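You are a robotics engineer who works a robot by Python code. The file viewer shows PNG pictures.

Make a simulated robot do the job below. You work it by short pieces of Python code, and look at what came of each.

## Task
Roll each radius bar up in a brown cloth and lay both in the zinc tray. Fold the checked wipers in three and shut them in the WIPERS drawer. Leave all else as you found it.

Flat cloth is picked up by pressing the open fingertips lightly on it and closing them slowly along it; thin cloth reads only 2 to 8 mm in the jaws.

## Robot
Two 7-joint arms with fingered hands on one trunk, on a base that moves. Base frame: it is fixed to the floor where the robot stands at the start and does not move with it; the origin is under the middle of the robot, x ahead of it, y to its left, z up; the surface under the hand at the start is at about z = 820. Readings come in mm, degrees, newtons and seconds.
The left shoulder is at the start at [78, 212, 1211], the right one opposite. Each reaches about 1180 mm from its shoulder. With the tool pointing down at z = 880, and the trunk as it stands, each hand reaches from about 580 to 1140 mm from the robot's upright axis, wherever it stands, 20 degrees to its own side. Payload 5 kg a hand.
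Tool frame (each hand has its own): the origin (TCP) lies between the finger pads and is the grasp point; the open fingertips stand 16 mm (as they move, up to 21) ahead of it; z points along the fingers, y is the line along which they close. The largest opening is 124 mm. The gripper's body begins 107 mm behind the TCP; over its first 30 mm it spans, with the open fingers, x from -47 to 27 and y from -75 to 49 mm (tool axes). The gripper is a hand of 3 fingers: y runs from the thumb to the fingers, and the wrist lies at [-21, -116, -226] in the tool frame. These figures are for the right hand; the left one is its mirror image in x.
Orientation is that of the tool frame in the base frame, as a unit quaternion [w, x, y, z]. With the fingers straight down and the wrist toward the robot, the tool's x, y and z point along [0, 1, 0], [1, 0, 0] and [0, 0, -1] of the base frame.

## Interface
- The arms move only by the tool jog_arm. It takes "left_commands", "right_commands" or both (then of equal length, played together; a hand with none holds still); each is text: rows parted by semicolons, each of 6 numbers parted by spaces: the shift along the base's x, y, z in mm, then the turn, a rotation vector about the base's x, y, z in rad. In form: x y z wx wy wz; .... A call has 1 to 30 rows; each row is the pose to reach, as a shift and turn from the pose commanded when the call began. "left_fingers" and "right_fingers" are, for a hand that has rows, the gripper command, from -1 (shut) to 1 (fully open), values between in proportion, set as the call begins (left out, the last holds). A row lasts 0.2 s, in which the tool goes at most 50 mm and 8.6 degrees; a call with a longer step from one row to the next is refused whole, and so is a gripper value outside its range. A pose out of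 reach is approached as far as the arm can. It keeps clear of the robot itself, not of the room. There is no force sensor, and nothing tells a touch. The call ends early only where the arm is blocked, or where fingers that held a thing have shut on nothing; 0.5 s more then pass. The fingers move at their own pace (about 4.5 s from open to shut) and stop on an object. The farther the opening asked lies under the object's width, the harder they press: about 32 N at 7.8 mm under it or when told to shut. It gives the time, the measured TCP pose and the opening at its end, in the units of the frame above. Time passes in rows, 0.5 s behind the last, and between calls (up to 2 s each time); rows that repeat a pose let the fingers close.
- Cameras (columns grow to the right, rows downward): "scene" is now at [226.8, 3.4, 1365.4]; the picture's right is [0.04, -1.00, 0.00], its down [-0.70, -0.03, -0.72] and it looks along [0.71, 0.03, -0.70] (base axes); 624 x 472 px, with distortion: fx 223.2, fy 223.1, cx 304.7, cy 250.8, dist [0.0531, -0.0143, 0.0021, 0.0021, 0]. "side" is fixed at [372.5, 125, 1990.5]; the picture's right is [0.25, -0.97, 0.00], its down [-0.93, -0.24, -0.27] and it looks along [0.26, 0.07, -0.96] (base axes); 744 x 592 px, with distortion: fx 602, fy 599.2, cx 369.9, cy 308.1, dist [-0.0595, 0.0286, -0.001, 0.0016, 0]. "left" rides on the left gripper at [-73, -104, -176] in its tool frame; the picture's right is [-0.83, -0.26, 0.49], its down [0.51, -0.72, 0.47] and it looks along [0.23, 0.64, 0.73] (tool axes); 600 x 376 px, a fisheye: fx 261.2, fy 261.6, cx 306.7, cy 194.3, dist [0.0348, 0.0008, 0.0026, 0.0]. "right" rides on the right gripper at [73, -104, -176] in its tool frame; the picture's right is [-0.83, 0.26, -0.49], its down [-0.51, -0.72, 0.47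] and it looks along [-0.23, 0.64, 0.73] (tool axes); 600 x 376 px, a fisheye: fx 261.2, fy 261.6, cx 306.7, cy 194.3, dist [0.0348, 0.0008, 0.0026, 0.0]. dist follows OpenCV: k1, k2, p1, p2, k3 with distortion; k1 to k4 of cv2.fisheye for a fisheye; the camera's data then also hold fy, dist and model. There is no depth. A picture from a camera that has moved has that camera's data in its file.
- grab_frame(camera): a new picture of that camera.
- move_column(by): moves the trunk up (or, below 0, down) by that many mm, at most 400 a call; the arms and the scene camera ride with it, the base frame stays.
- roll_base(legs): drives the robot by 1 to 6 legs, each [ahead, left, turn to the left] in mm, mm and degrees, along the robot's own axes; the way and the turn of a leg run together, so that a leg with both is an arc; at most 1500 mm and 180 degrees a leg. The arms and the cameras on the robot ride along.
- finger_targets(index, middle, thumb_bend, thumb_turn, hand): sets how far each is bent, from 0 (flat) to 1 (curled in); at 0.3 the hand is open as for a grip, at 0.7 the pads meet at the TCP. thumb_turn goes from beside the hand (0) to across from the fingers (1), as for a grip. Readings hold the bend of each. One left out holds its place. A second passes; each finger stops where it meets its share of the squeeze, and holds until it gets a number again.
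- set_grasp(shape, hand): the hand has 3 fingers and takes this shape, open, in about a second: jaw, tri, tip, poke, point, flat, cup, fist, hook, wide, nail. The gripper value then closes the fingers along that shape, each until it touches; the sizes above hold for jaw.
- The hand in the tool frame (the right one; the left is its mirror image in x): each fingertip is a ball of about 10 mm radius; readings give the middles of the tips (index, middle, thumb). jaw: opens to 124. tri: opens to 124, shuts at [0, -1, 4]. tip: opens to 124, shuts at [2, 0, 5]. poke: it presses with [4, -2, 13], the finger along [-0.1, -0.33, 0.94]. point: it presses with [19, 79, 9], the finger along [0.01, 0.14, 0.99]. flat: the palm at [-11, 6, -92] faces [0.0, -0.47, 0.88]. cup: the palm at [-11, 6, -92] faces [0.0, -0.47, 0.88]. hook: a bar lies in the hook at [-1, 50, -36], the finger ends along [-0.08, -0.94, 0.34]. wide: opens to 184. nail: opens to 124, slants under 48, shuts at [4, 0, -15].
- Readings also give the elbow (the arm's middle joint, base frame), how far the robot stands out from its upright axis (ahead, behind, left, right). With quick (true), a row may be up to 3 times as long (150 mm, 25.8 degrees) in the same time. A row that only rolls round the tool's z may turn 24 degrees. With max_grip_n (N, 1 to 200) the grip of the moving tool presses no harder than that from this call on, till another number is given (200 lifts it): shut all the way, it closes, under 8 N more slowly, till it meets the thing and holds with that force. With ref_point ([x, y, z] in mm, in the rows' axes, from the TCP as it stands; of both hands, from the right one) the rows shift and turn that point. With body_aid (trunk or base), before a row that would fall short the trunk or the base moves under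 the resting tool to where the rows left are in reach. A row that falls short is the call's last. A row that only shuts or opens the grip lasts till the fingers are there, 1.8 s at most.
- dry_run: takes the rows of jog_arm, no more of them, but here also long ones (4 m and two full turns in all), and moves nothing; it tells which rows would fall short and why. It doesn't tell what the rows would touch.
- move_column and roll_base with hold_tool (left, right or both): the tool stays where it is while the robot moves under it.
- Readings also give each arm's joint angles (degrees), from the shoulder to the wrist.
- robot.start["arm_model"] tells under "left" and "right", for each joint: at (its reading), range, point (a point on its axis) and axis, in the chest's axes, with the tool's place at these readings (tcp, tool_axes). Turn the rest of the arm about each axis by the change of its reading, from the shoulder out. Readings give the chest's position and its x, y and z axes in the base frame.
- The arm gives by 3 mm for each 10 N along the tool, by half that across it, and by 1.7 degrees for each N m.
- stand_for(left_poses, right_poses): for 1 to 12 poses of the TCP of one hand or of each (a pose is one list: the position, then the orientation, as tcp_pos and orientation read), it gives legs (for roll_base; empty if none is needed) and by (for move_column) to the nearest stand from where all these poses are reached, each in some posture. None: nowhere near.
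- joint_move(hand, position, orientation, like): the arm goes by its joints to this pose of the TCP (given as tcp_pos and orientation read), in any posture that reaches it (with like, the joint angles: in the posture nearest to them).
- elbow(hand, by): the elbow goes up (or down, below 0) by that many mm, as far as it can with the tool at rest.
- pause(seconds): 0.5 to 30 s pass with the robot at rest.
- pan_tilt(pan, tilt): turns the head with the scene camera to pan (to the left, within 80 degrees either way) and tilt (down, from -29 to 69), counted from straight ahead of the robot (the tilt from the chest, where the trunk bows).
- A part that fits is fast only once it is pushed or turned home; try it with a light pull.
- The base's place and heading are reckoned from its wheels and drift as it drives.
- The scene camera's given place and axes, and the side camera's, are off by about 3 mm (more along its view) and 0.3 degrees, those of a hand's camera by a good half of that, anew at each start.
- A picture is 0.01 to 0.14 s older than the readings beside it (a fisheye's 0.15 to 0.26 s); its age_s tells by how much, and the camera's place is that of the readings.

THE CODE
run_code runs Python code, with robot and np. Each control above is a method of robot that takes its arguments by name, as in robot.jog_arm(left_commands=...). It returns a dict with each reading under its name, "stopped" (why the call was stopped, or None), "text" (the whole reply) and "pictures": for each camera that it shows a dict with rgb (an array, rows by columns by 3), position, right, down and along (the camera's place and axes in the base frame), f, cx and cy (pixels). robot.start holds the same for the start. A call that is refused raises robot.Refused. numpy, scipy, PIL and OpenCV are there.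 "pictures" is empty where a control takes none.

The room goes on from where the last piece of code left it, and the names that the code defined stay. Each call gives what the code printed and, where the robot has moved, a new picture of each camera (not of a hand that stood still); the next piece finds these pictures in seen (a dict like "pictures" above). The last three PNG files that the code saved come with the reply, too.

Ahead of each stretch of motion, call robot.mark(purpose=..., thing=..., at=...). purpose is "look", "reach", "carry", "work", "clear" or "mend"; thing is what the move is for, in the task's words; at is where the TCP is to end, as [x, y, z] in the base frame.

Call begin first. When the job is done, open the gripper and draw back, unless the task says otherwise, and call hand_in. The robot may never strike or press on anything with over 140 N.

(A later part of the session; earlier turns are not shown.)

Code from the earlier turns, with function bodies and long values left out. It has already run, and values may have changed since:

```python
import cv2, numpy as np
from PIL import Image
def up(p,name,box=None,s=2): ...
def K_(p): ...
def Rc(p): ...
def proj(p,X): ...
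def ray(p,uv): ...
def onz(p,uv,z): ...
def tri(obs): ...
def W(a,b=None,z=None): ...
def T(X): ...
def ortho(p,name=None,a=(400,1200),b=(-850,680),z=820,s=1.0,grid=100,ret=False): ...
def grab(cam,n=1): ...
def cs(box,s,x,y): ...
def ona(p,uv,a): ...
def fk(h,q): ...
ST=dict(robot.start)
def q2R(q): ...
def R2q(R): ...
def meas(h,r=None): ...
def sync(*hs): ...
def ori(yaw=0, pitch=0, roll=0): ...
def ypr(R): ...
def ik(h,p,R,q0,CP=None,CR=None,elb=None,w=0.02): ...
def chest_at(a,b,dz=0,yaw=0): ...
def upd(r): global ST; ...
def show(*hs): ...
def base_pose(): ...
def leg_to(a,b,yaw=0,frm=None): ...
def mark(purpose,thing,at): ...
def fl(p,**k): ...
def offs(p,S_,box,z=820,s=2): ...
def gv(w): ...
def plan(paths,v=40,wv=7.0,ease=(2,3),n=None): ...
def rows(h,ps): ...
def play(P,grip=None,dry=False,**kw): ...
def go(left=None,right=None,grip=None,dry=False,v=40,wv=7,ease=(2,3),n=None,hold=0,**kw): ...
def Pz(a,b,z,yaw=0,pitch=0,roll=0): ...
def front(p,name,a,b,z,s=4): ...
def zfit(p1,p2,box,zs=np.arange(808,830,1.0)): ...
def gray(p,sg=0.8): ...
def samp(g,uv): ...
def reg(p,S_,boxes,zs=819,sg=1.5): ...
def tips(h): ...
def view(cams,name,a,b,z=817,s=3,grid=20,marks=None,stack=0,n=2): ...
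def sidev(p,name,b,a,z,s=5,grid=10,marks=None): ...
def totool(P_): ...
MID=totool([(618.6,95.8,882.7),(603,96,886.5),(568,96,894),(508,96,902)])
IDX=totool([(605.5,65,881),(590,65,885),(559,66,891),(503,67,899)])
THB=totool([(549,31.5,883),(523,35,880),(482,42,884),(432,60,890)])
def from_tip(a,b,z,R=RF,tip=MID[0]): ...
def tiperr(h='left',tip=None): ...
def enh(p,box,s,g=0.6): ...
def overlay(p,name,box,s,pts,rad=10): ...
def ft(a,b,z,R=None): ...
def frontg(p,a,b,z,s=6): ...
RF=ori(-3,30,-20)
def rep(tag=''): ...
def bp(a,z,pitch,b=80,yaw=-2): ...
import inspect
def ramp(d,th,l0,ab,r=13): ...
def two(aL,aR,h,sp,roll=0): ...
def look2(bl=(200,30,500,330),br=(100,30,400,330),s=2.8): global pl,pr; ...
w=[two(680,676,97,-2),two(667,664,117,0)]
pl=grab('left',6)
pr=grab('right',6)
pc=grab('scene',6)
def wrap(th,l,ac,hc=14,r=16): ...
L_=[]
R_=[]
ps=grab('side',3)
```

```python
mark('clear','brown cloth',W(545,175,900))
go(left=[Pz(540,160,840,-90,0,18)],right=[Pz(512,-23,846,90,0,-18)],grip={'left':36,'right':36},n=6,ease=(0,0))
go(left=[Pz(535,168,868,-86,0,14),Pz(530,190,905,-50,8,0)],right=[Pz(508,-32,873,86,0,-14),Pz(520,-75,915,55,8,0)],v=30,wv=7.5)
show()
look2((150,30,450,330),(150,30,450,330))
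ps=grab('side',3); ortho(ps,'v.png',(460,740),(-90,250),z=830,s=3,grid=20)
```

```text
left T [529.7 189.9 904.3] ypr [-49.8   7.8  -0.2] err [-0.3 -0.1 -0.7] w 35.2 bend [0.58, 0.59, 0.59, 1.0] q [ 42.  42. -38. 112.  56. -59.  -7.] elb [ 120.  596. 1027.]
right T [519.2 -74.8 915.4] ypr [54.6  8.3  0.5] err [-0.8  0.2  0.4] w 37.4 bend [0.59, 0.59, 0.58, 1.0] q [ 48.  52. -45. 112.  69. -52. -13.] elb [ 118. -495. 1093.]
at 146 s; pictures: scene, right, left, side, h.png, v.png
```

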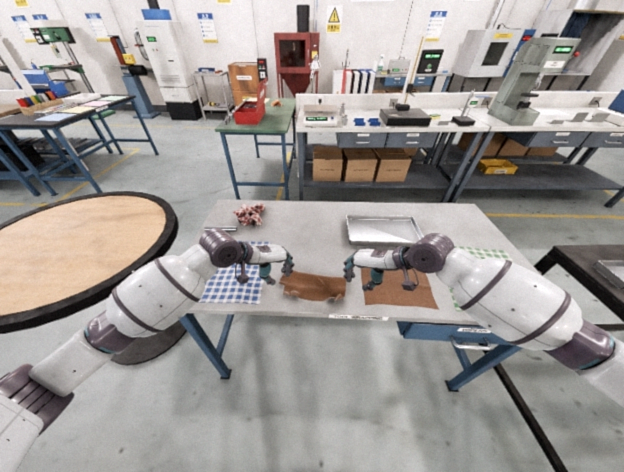

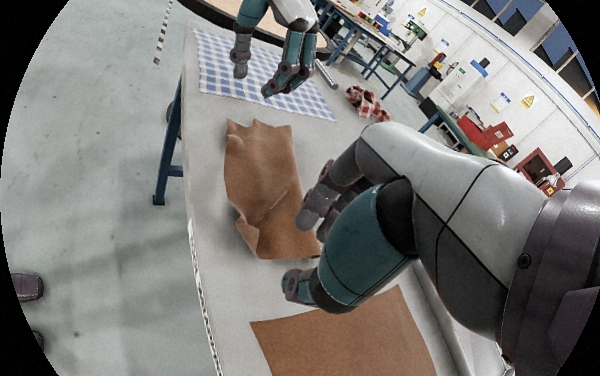

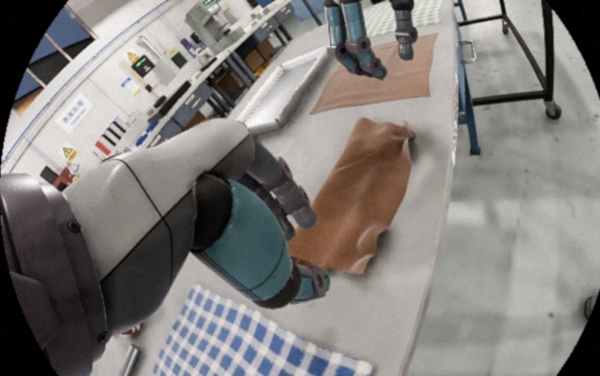

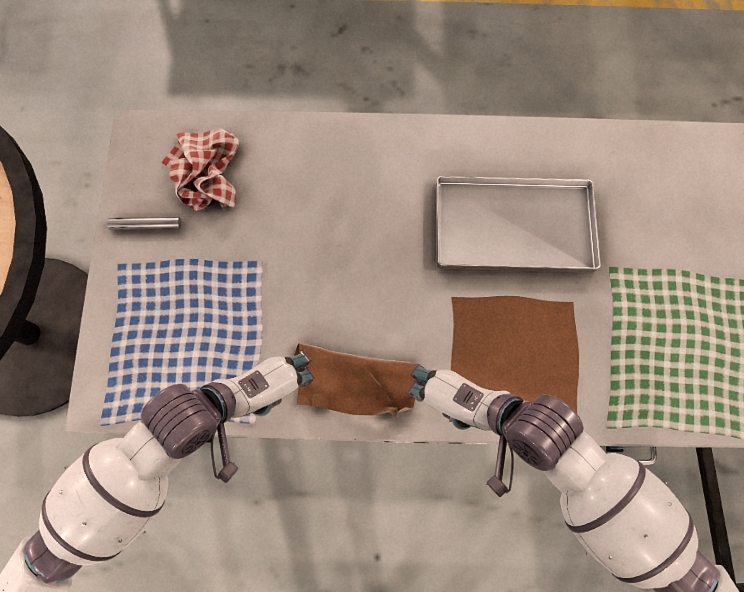

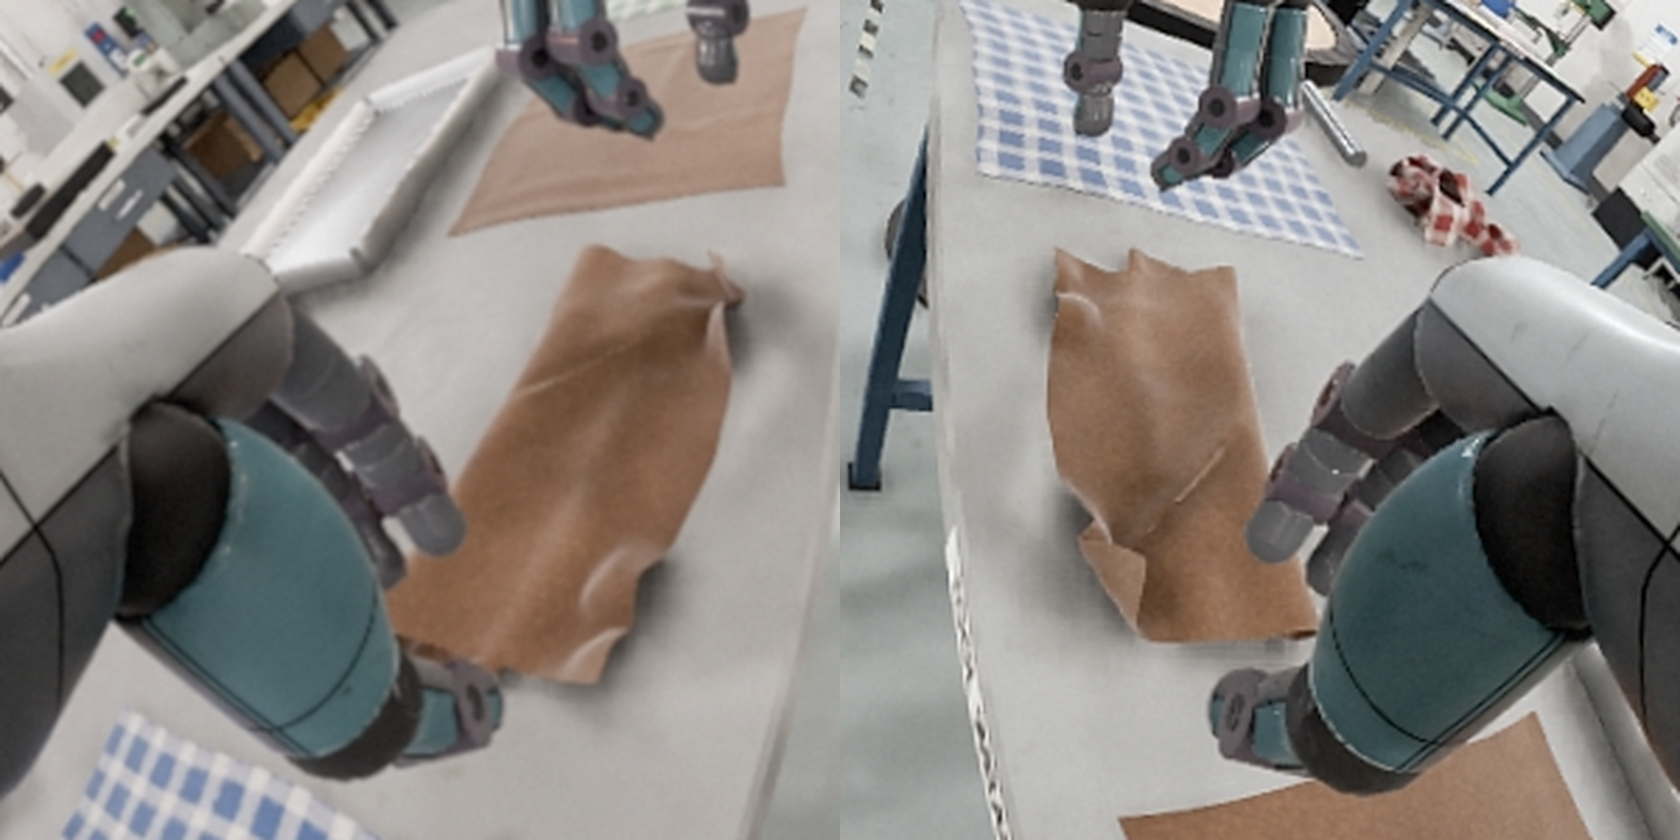

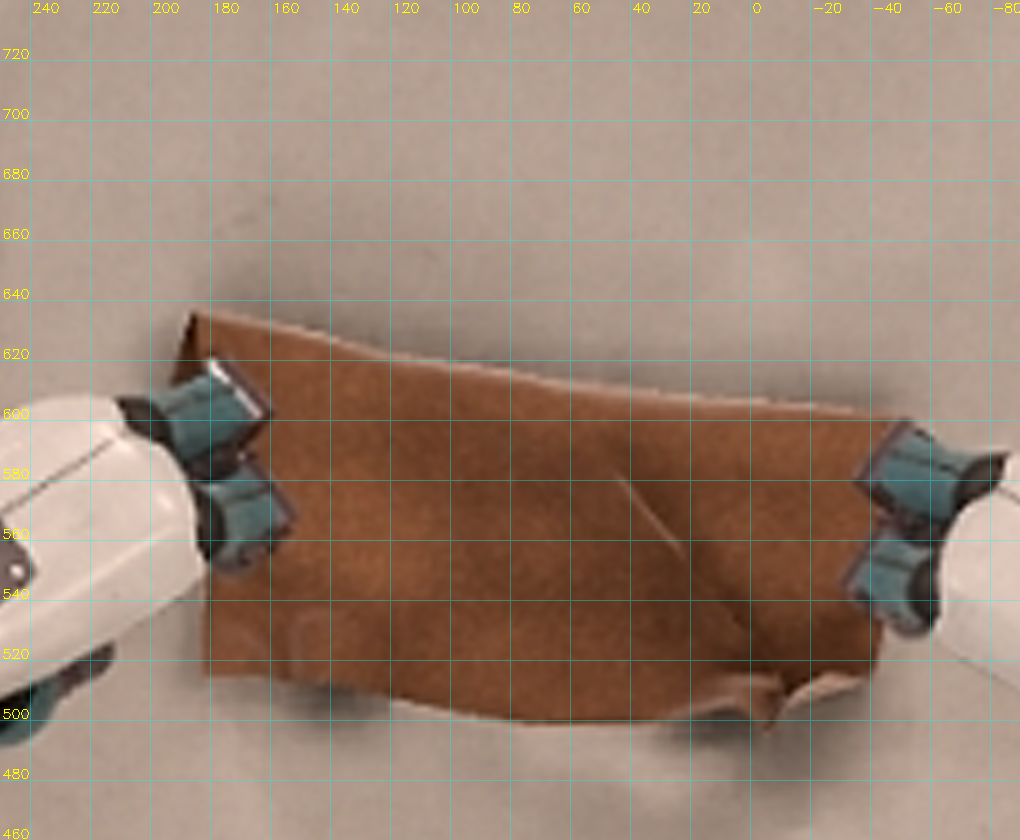

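```python
pl=grab('left',6); pr=grab('right',6); pc=grab('scene',6); ps=grab('side',6)
def con(im,lo=2,hi=98):
    g=cv2.cvtColor(im,cv2.COLOR_RGB2GRAY).astype(float); m=(im[...,0].astype(int)-im[...,2])>40
    a,b=np.percentile(g[m],[lo,hi]); return np.clip((g-a)/(b-a)*230+10,0,255).astype(np.uint8)
ims=[ortho(p,a=(480,660),b=(-80,220),z=835,s=3,grid=0,ret=True)[1] for p in (pl,pr,pc,ps)]
ims=[con(i) for i in ims]
for i in ims:
    for a in range(500,660,20): cv2.putText(i,str(a),(2,(660-a)*3+4),0,.4,0,1); cv2.line(i,(30,(660-a)*3),(45,(660-a)*3),0,1)
Image.fromarray(np.vstack([np.hstack(ims[:2]),np.hstack(ims[2:])])).save('v.png')
```

```text
at 146 s; pictures: v.png
```

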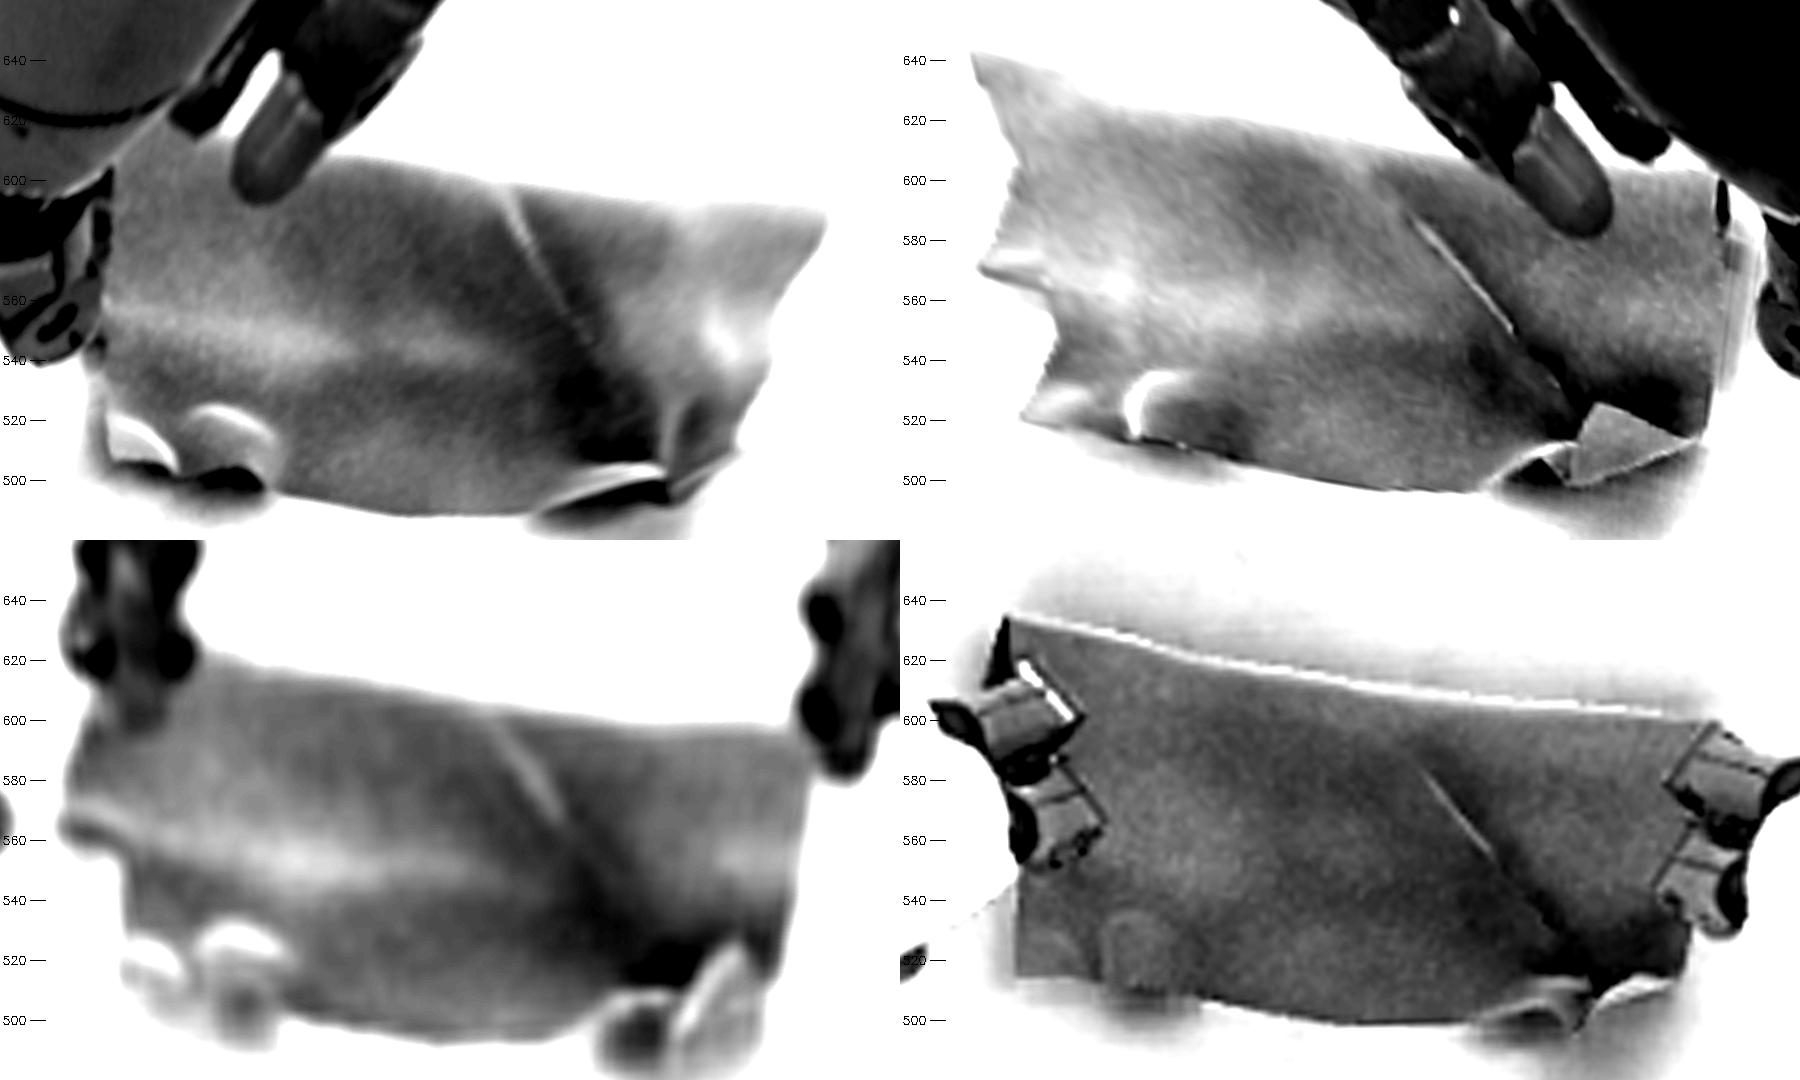

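```python
def campose(h,P):
    p,R=P; s=1 if h=='right' else -1
    c=dict(pr if h=='right' else pl); c['position']=p+R@np.array([73*s,-104,-176.])
    p0,R_=meas(h)
    for k in('right','down','along'): c[k]=R@R_.T@np.array((pr if h=='right' else pl)[k])
    return c
for P in [(615,-95,870,55,40),(630,-90,865,65,45),(640,-90,865,75,48),(620,-85,862,60,50)]:
    PP=Pz(*P); c=campose('right',PP); q,err,pts=ik('right',*PP,np.array(ST['right_joint angles']),elb=1050)
    print(P,'cam',T(c['position']),'px',proj(c,W(np.array([[595,-48,830],[550,-42,830],[597,80,850.]]))).round(0).tolist(),'q',q.round(0),err.round(1),'wrist',T(pts[5]).round(0),'elb',T(pts[3]).round(0))
```

```text
(615, -95, 870, 55, 40) cam [ 444.6 -211.1  938. ] px [[242.0, 248.0], [198.0, 235.0], [212.0, 170.0]] q [ 41.  48. -43.  90. 129. -28. -82.] 0.0 wrist [ 498. -299.  968.] elb [  99. -471. 1049.]
(630, -90, 865, 65, 45) cam [ 480.2 -238.6  915.9] px [[237.0, 245.0], [191.0, 225.0], [219.0, 180.0]] q [ 47.  44. -47.  78. 144. -43. -98.] 0.0 wrist [ 547. -318.  943.] elb [ 138. -448. 1049.]
(640, -90, 865, 75, 48) cam [ 517.6 -264.7  905.5] px [[232.0, 242.0], [187.0, 219.0], [228.0, 190.0]] q [  52.   39.  -48.   66.  146.  -59. -102.] 0.0 wrist [ 597. -332.  930.] elb [ 179. -416. 1049.]
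(620, -85, 862, 60, 50) cam [ 455.9 -223.2  895.5] px [[247.0, 251.0], [201.0, 233.0], [214.0, 186.0]] q [  45.   46.  -49.   81.  159.  -37. -110.] 0.0 wrist [ 515. -310.  918.] elb [ 119. -460. 1048.]
at 146 s; pictures: none, as the robot has not moved
```

```python
P=Pz(628,-100,868,60,38)
mark('look','brown cloth round the radius bar',P[0])
go(right=[Pz(575,-92,900,57,24),P],v=35,wv=7)
show('right')
pr=grab('right',6)
Image.fromarray(enh(pr,(130,130,310,310),6,.6)).save('h.png')
sidev(pr,'sv.png',-44,(490,630),(805,870),s=8)
```

```text
right T [627.3 -99.6 868.7] ypr [60.1 38.2  0. ] err [-0.7  0.4  0.7] w 37.4 bend [0.59, 0.58, 0.58, 1.0] q [ 38.  39. -29.  84. 113. -44. -75.] elb [ 104. -422. 1003.]
at 148 s; pictures: scene, right, side, h.png, sv.png
```

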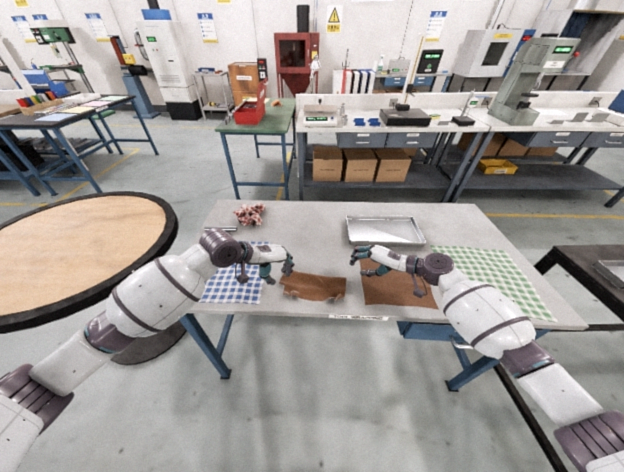

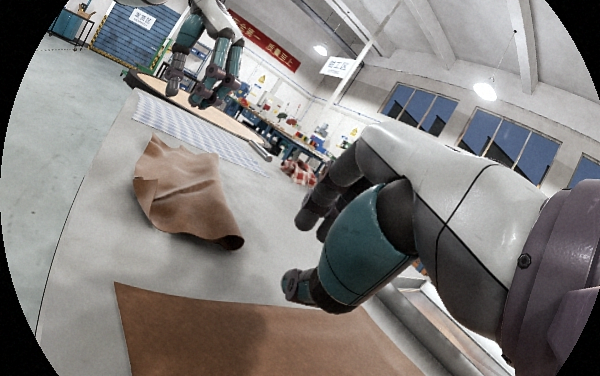

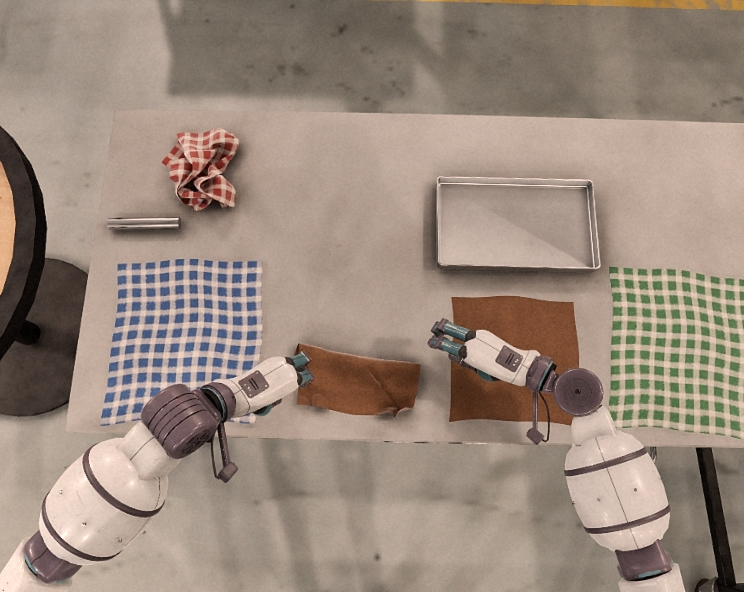

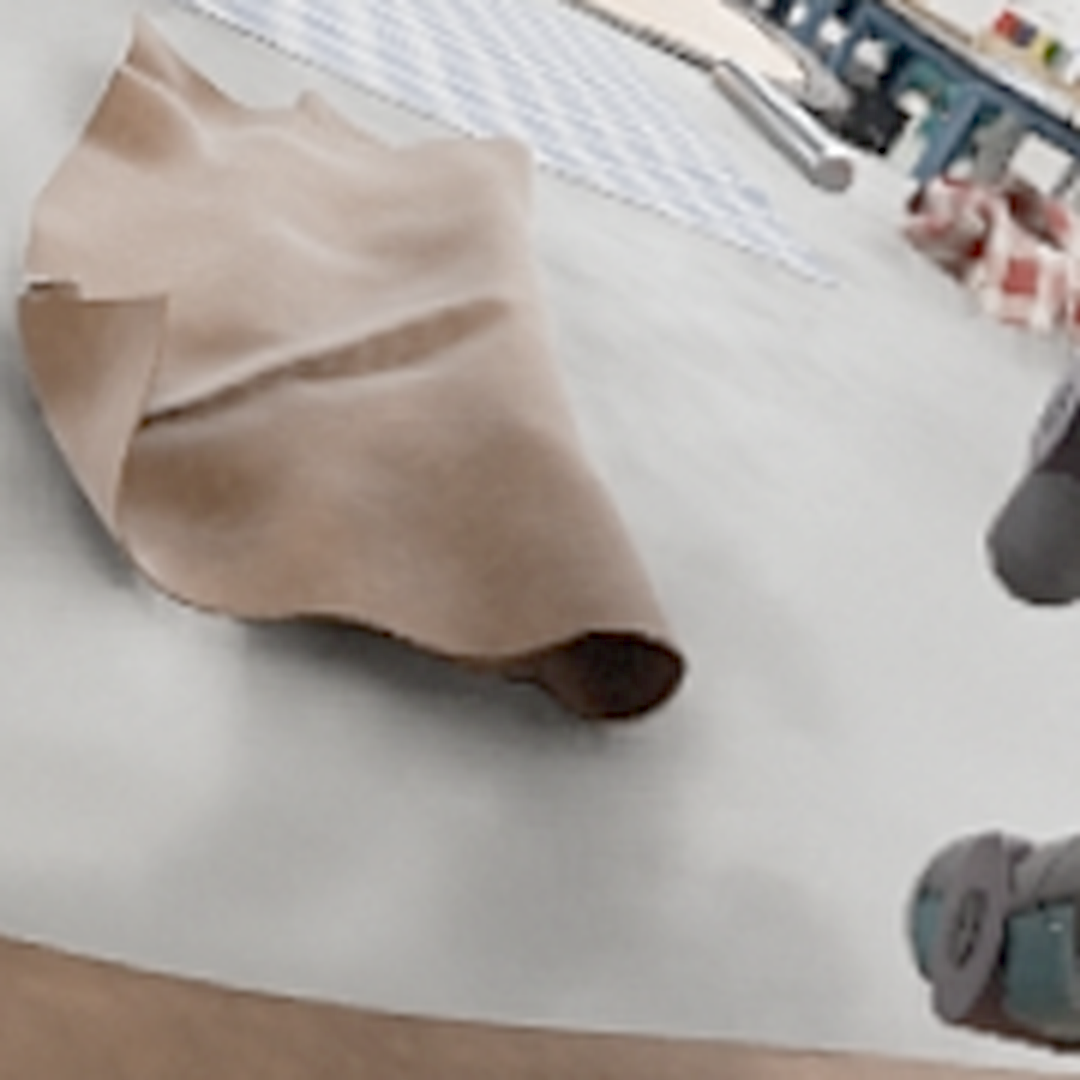

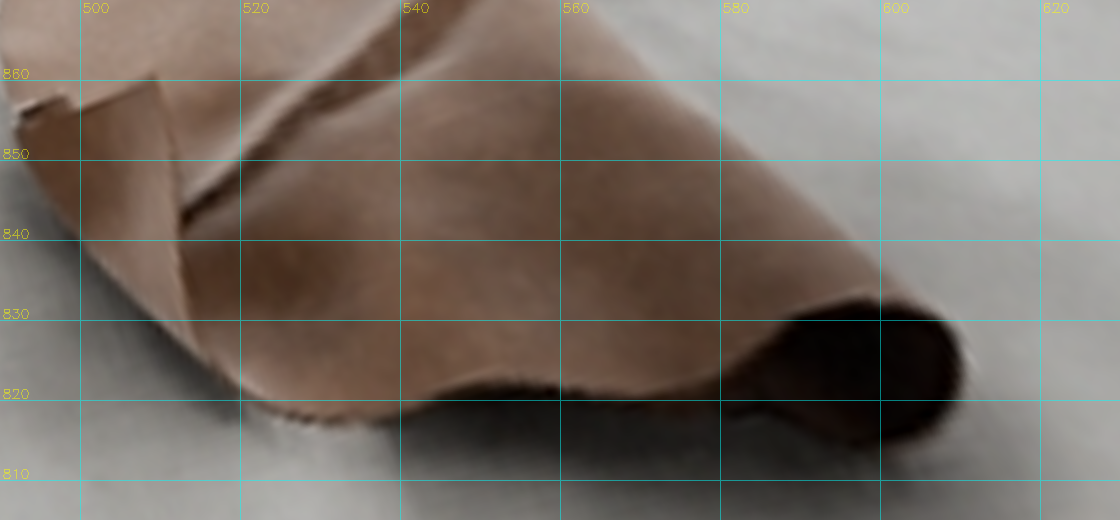

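```python
print(MID); print(ypr(RF)); print(T((RF@np.array(MID).T).T))
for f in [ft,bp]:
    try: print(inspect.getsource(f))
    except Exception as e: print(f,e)
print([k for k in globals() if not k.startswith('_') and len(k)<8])
```

```text
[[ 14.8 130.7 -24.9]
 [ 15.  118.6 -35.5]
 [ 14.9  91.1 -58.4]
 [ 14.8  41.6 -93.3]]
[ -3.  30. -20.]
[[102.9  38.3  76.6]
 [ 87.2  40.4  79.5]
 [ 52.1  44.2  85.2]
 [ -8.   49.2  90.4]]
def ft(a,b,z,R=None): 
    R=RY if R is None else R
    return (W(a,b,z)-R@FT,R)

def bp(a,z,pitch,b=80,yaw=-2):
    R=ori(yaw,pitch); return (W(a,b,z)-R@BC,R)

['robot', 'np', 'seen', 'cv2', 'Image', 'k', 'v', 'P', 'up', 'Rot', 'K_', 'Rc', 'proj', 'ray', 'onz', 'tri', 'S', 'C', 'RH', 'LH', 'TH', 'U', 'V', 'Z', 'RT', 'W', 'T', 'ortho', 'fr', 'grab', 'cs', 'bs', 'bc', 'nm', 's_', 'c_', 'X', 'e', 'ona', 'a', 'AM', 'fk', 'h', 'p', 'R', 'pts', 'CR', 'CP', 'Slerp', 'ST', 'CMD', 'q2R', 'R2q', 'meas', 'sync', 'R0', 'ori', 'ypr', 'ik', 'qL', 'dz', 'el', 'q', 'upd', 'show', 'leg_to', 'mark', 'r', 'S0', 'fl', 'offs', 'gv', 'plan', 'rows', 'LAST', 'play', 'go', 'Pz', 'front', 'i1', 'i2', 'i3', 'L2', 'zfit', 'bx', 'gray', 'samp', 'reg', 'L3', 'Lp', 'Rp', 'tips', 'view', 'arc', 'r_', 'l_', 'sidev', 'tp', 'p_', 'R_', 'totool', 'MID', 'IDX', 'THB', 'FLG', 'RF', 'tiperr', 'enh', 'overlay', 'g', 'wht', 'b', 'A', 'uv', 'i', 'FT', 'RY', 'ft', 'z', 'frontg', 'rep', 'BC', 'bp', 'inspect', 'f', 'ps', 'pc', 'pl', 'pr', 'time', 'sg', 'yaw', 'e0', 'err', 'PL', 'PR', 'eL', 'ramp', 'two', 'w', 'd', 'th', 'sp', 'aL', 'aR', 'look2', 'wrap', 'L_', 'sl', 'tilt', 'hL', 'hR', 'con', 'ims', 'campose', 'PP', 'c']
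at 148 s; pictures: none, as the robot has not moved
```

```python
RF7=ori(-7,30,-20)
print(T((RF7@np.array(IDX).T).T)); print(T((RF7@np.array(MID).T).T)); print(T((RF7@np.array(THB).T).T))
ps=grab('side',6); ortho(ps,'v.png',(480,660),(-80,220),z=831,s=4,grid=10)
for s,a in((26,593),(76,643)):
    P=from_tip(a+s,85,838,RF7); q,err,pts=ik('left',*P,np.array(ST['left_joint angles']),elb=1020); print(T(P[0]),q.round(0),err,T(pts[5]),T(pts[3]))
```

```text
[[ 88.8   3.1  84.9]
 [ 73.4   6.1  88.1]
 [ 42.7  12.4  92.2]
 [-12.8  22.   97.2]]
[[105.3  31.1  76.6]
 [ 89.8  34.2  79.5]
 [ 55.   40.5  85.2]
 [ -4.6  49.6  90.4]]
[[ 28.9 -21.5  96. ]
 [  3.4 -16.5  91. ]
 [-36.5  -4.2  90.8]
 [-84.2  20.   88.4]]
[513.7  53.9 761.4] [ 52.  36. -86. 105. -33. -56. 115.] 0.0007210059377403559 [310.5 146.3 883.4] [ 172.2  544.8 1019.1]
[613.7  53.9 761.4] [ 55.  32. -80.  94. -28. -46. 112.] 0.0007992027748327147 [410.5 146.3 883.4] [ 201.4  512.7 1019. ]
at 148 s; pictures: v.png
```

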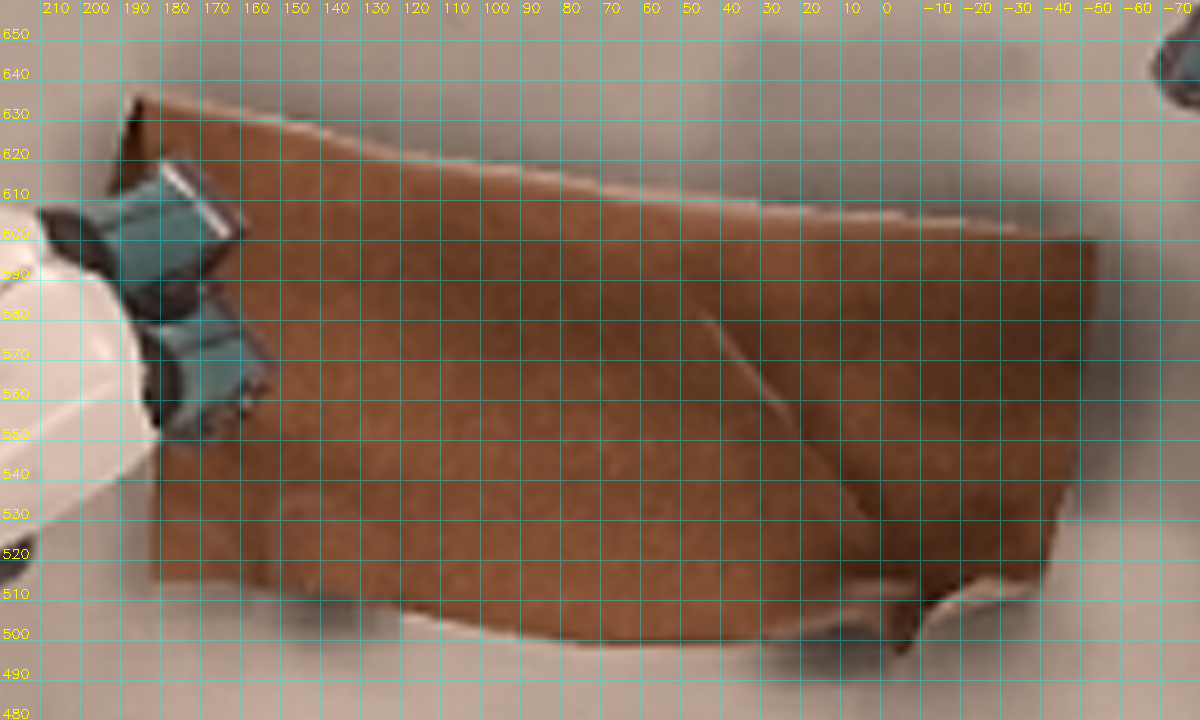

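```python
P=from_tip(620,66.5,850,RF7)
mark('reach','radius bar in brown cloth',P[0])
r=upd(robot.set_grasp(shape='flat',hand='left'))
go(left=[Pz(522,125,860,-28,19,-10),from_tip(616,70,872,RF7),P],v=35,wv=7)
show('left'); rep()
pr=grab('right',4); Image.fromarray(enh(pr,(110,100,310,300),5,.7)).save('h.png')
ps=grab('side',4); ortho(ps,'v.png',(480,680),(-80,220),z=845,s=3,grid=10)
```

```text
left T [514.4  35.1 773.7] ypr [ -7.   29.7 -19.9] err [-0.3 -0.3  0.3] w 0.0 bend [0.01, 0.0, 0.7, 0.0] q [ 12.  10. -30. 106. -20. -34.  50.] elb [-69. 353. 867.]
 tip [620.   65.8 849.9] err [ 0.  -0.7 -0.1] ypr [ -7.   29.7 -19.9] bend [0.01, 0.0] midtip [620.6  65.3 849.7]
at 152 s; pictures: scene, left, side, h.png, v.png
```

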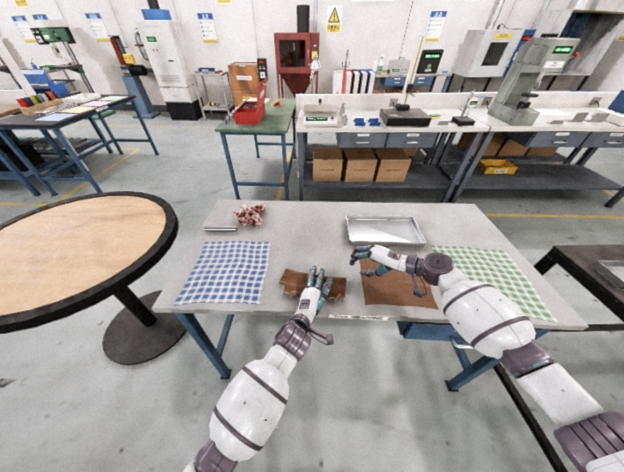

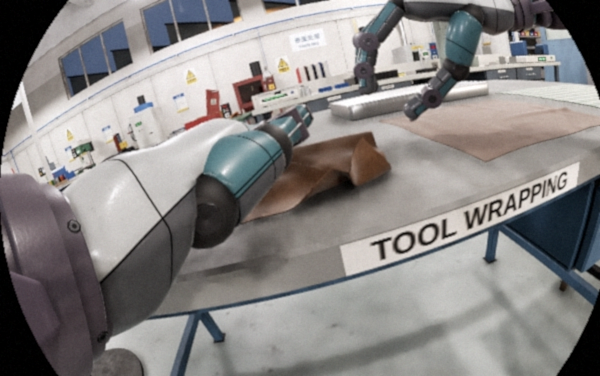

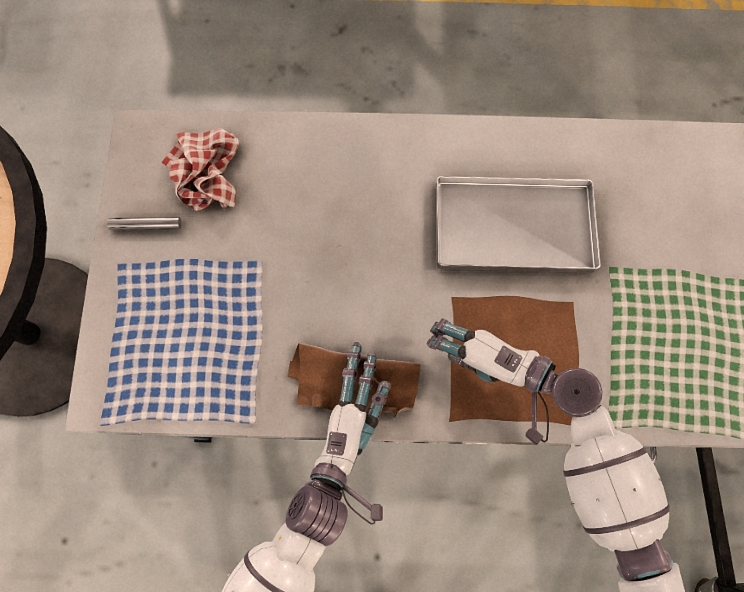

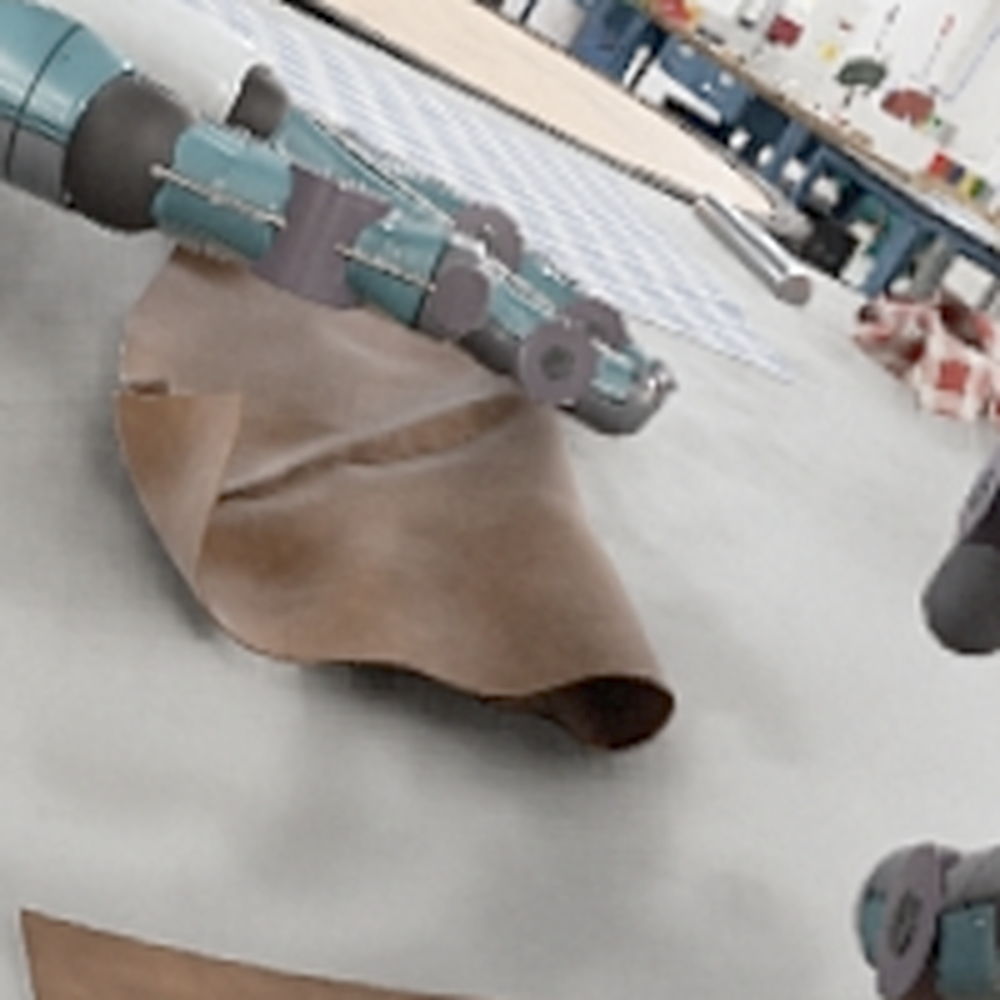

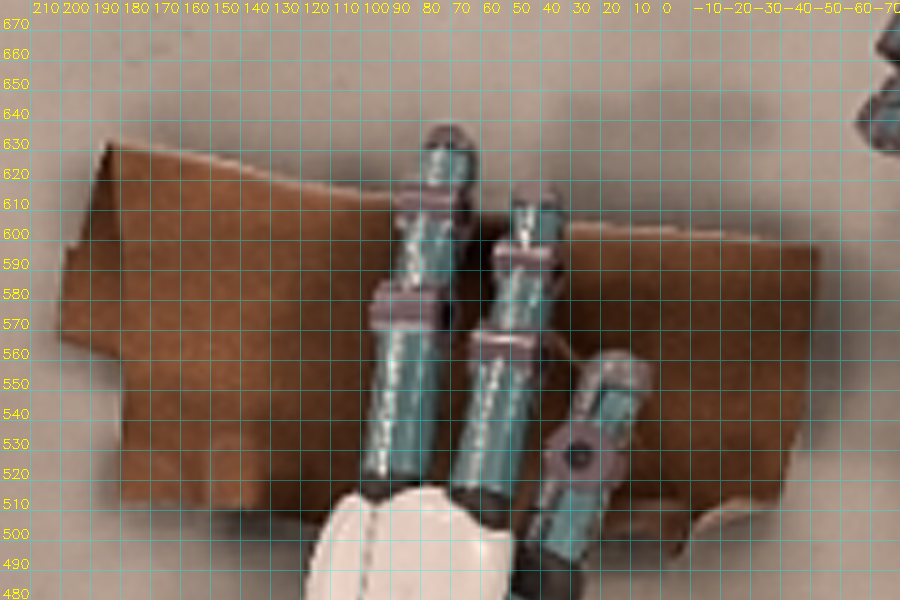

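```python
mark('work','radius bar in brown cloth',from_tip(720,54.5,833,RF7)[0])
go(left=[from_tip(620.5,67,837,RF7)],v=6,ease=(1,1))
rep()
pr=grab('right',4); Image.fromarray(enh(pr,(110,100,310,300),5,.7)).save('h.png')
ps=grab('side',4); ortho(ps,'v.png',(480,680),(-80,220),z=831,s=3,grid=10)
```

```text
tip [620.2  66.5 839.9] err [-0.3 -0.5  2.9] ypr [ -7.2  30.4 -19.5] bend [0.0, 0.0] midtip [622.4  66.3 843. ]
at 154 s; pictures: scene, left, side, h.png, v.png
```

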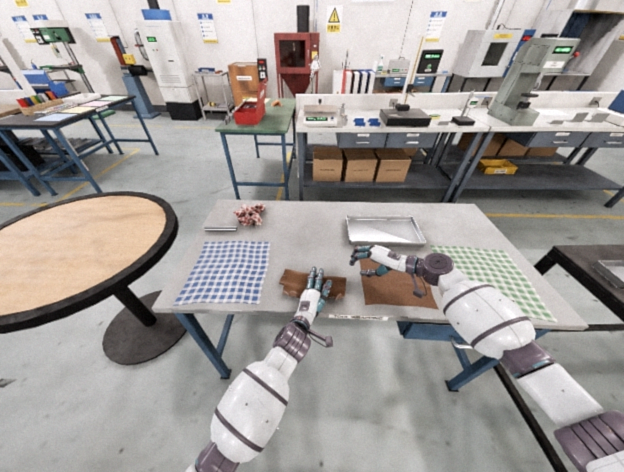

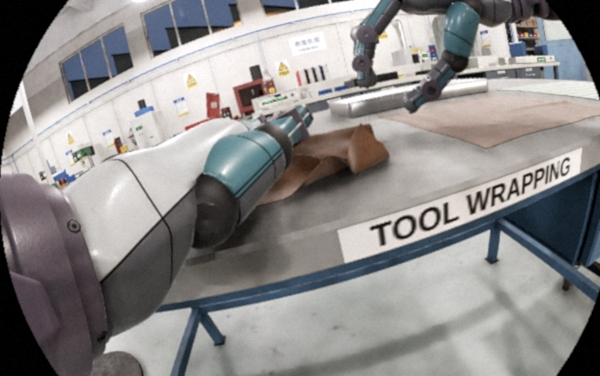

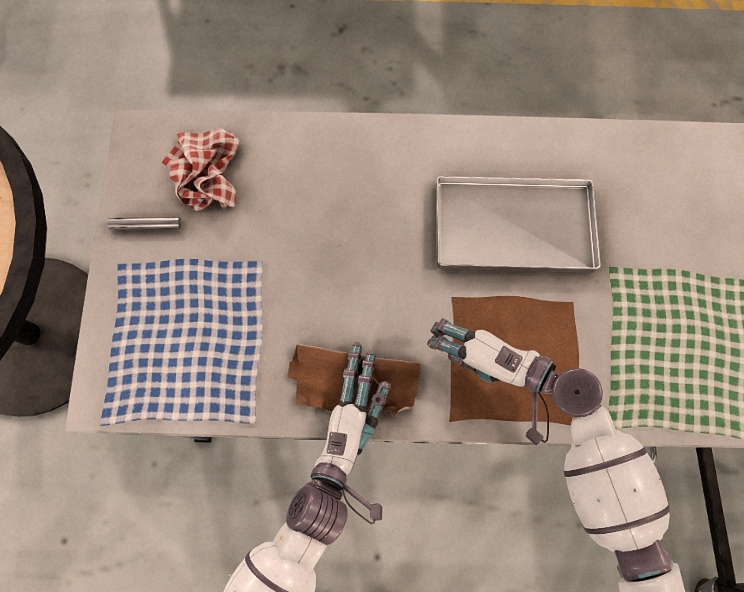

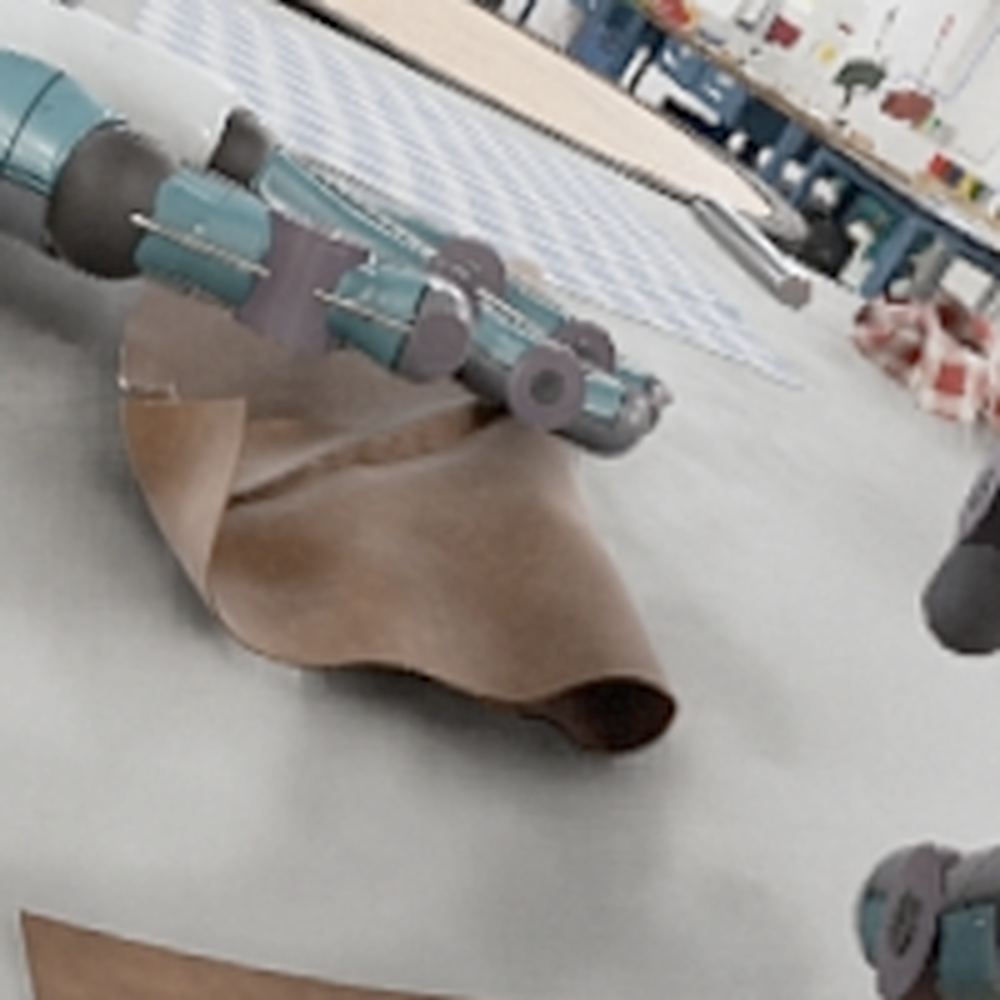

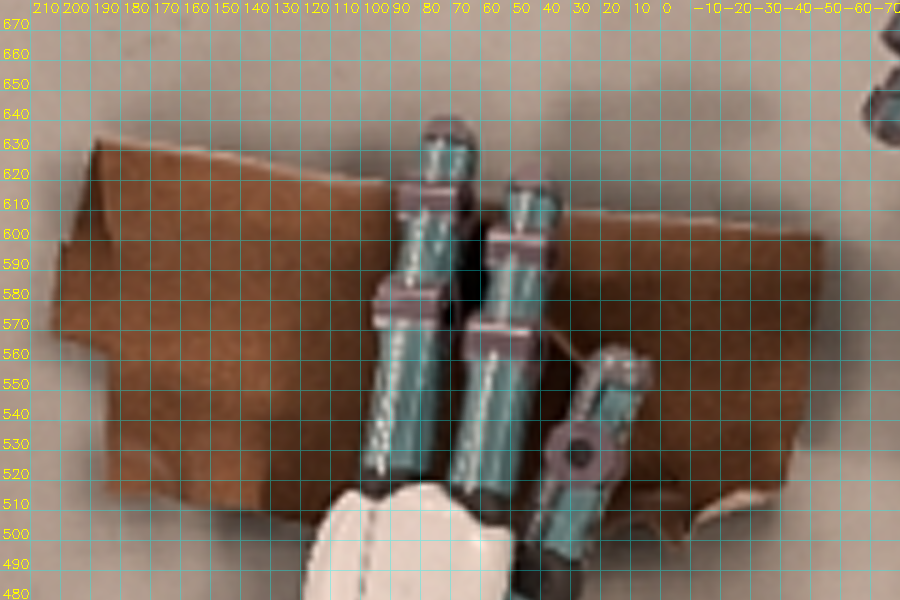

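```python
go(left=[from_tip(670.5,61,834.5,RF7),from_tip(720,55,832.5,RF7)],v=11,ease=(2,2))
rep()
pr=grab('right',4); Image.fromarray(enh(pr,(110,100,330,300),5,.7)).save('h.png')
ps=grab('side',4); ortho(ps,'v.png',(500,740),(-80,220),z=831,s=3,grid=10)
```

```text
tip [719.5  54.4 834.7] err [-0.5 -0.6  2.2] ypr [ -6.8  29.9 -19.8] bend [0.01, 0.0] midtip [720.9  55.3 832.7]
at 160 s; pictures: scene, left, side, h.png, v.png
```

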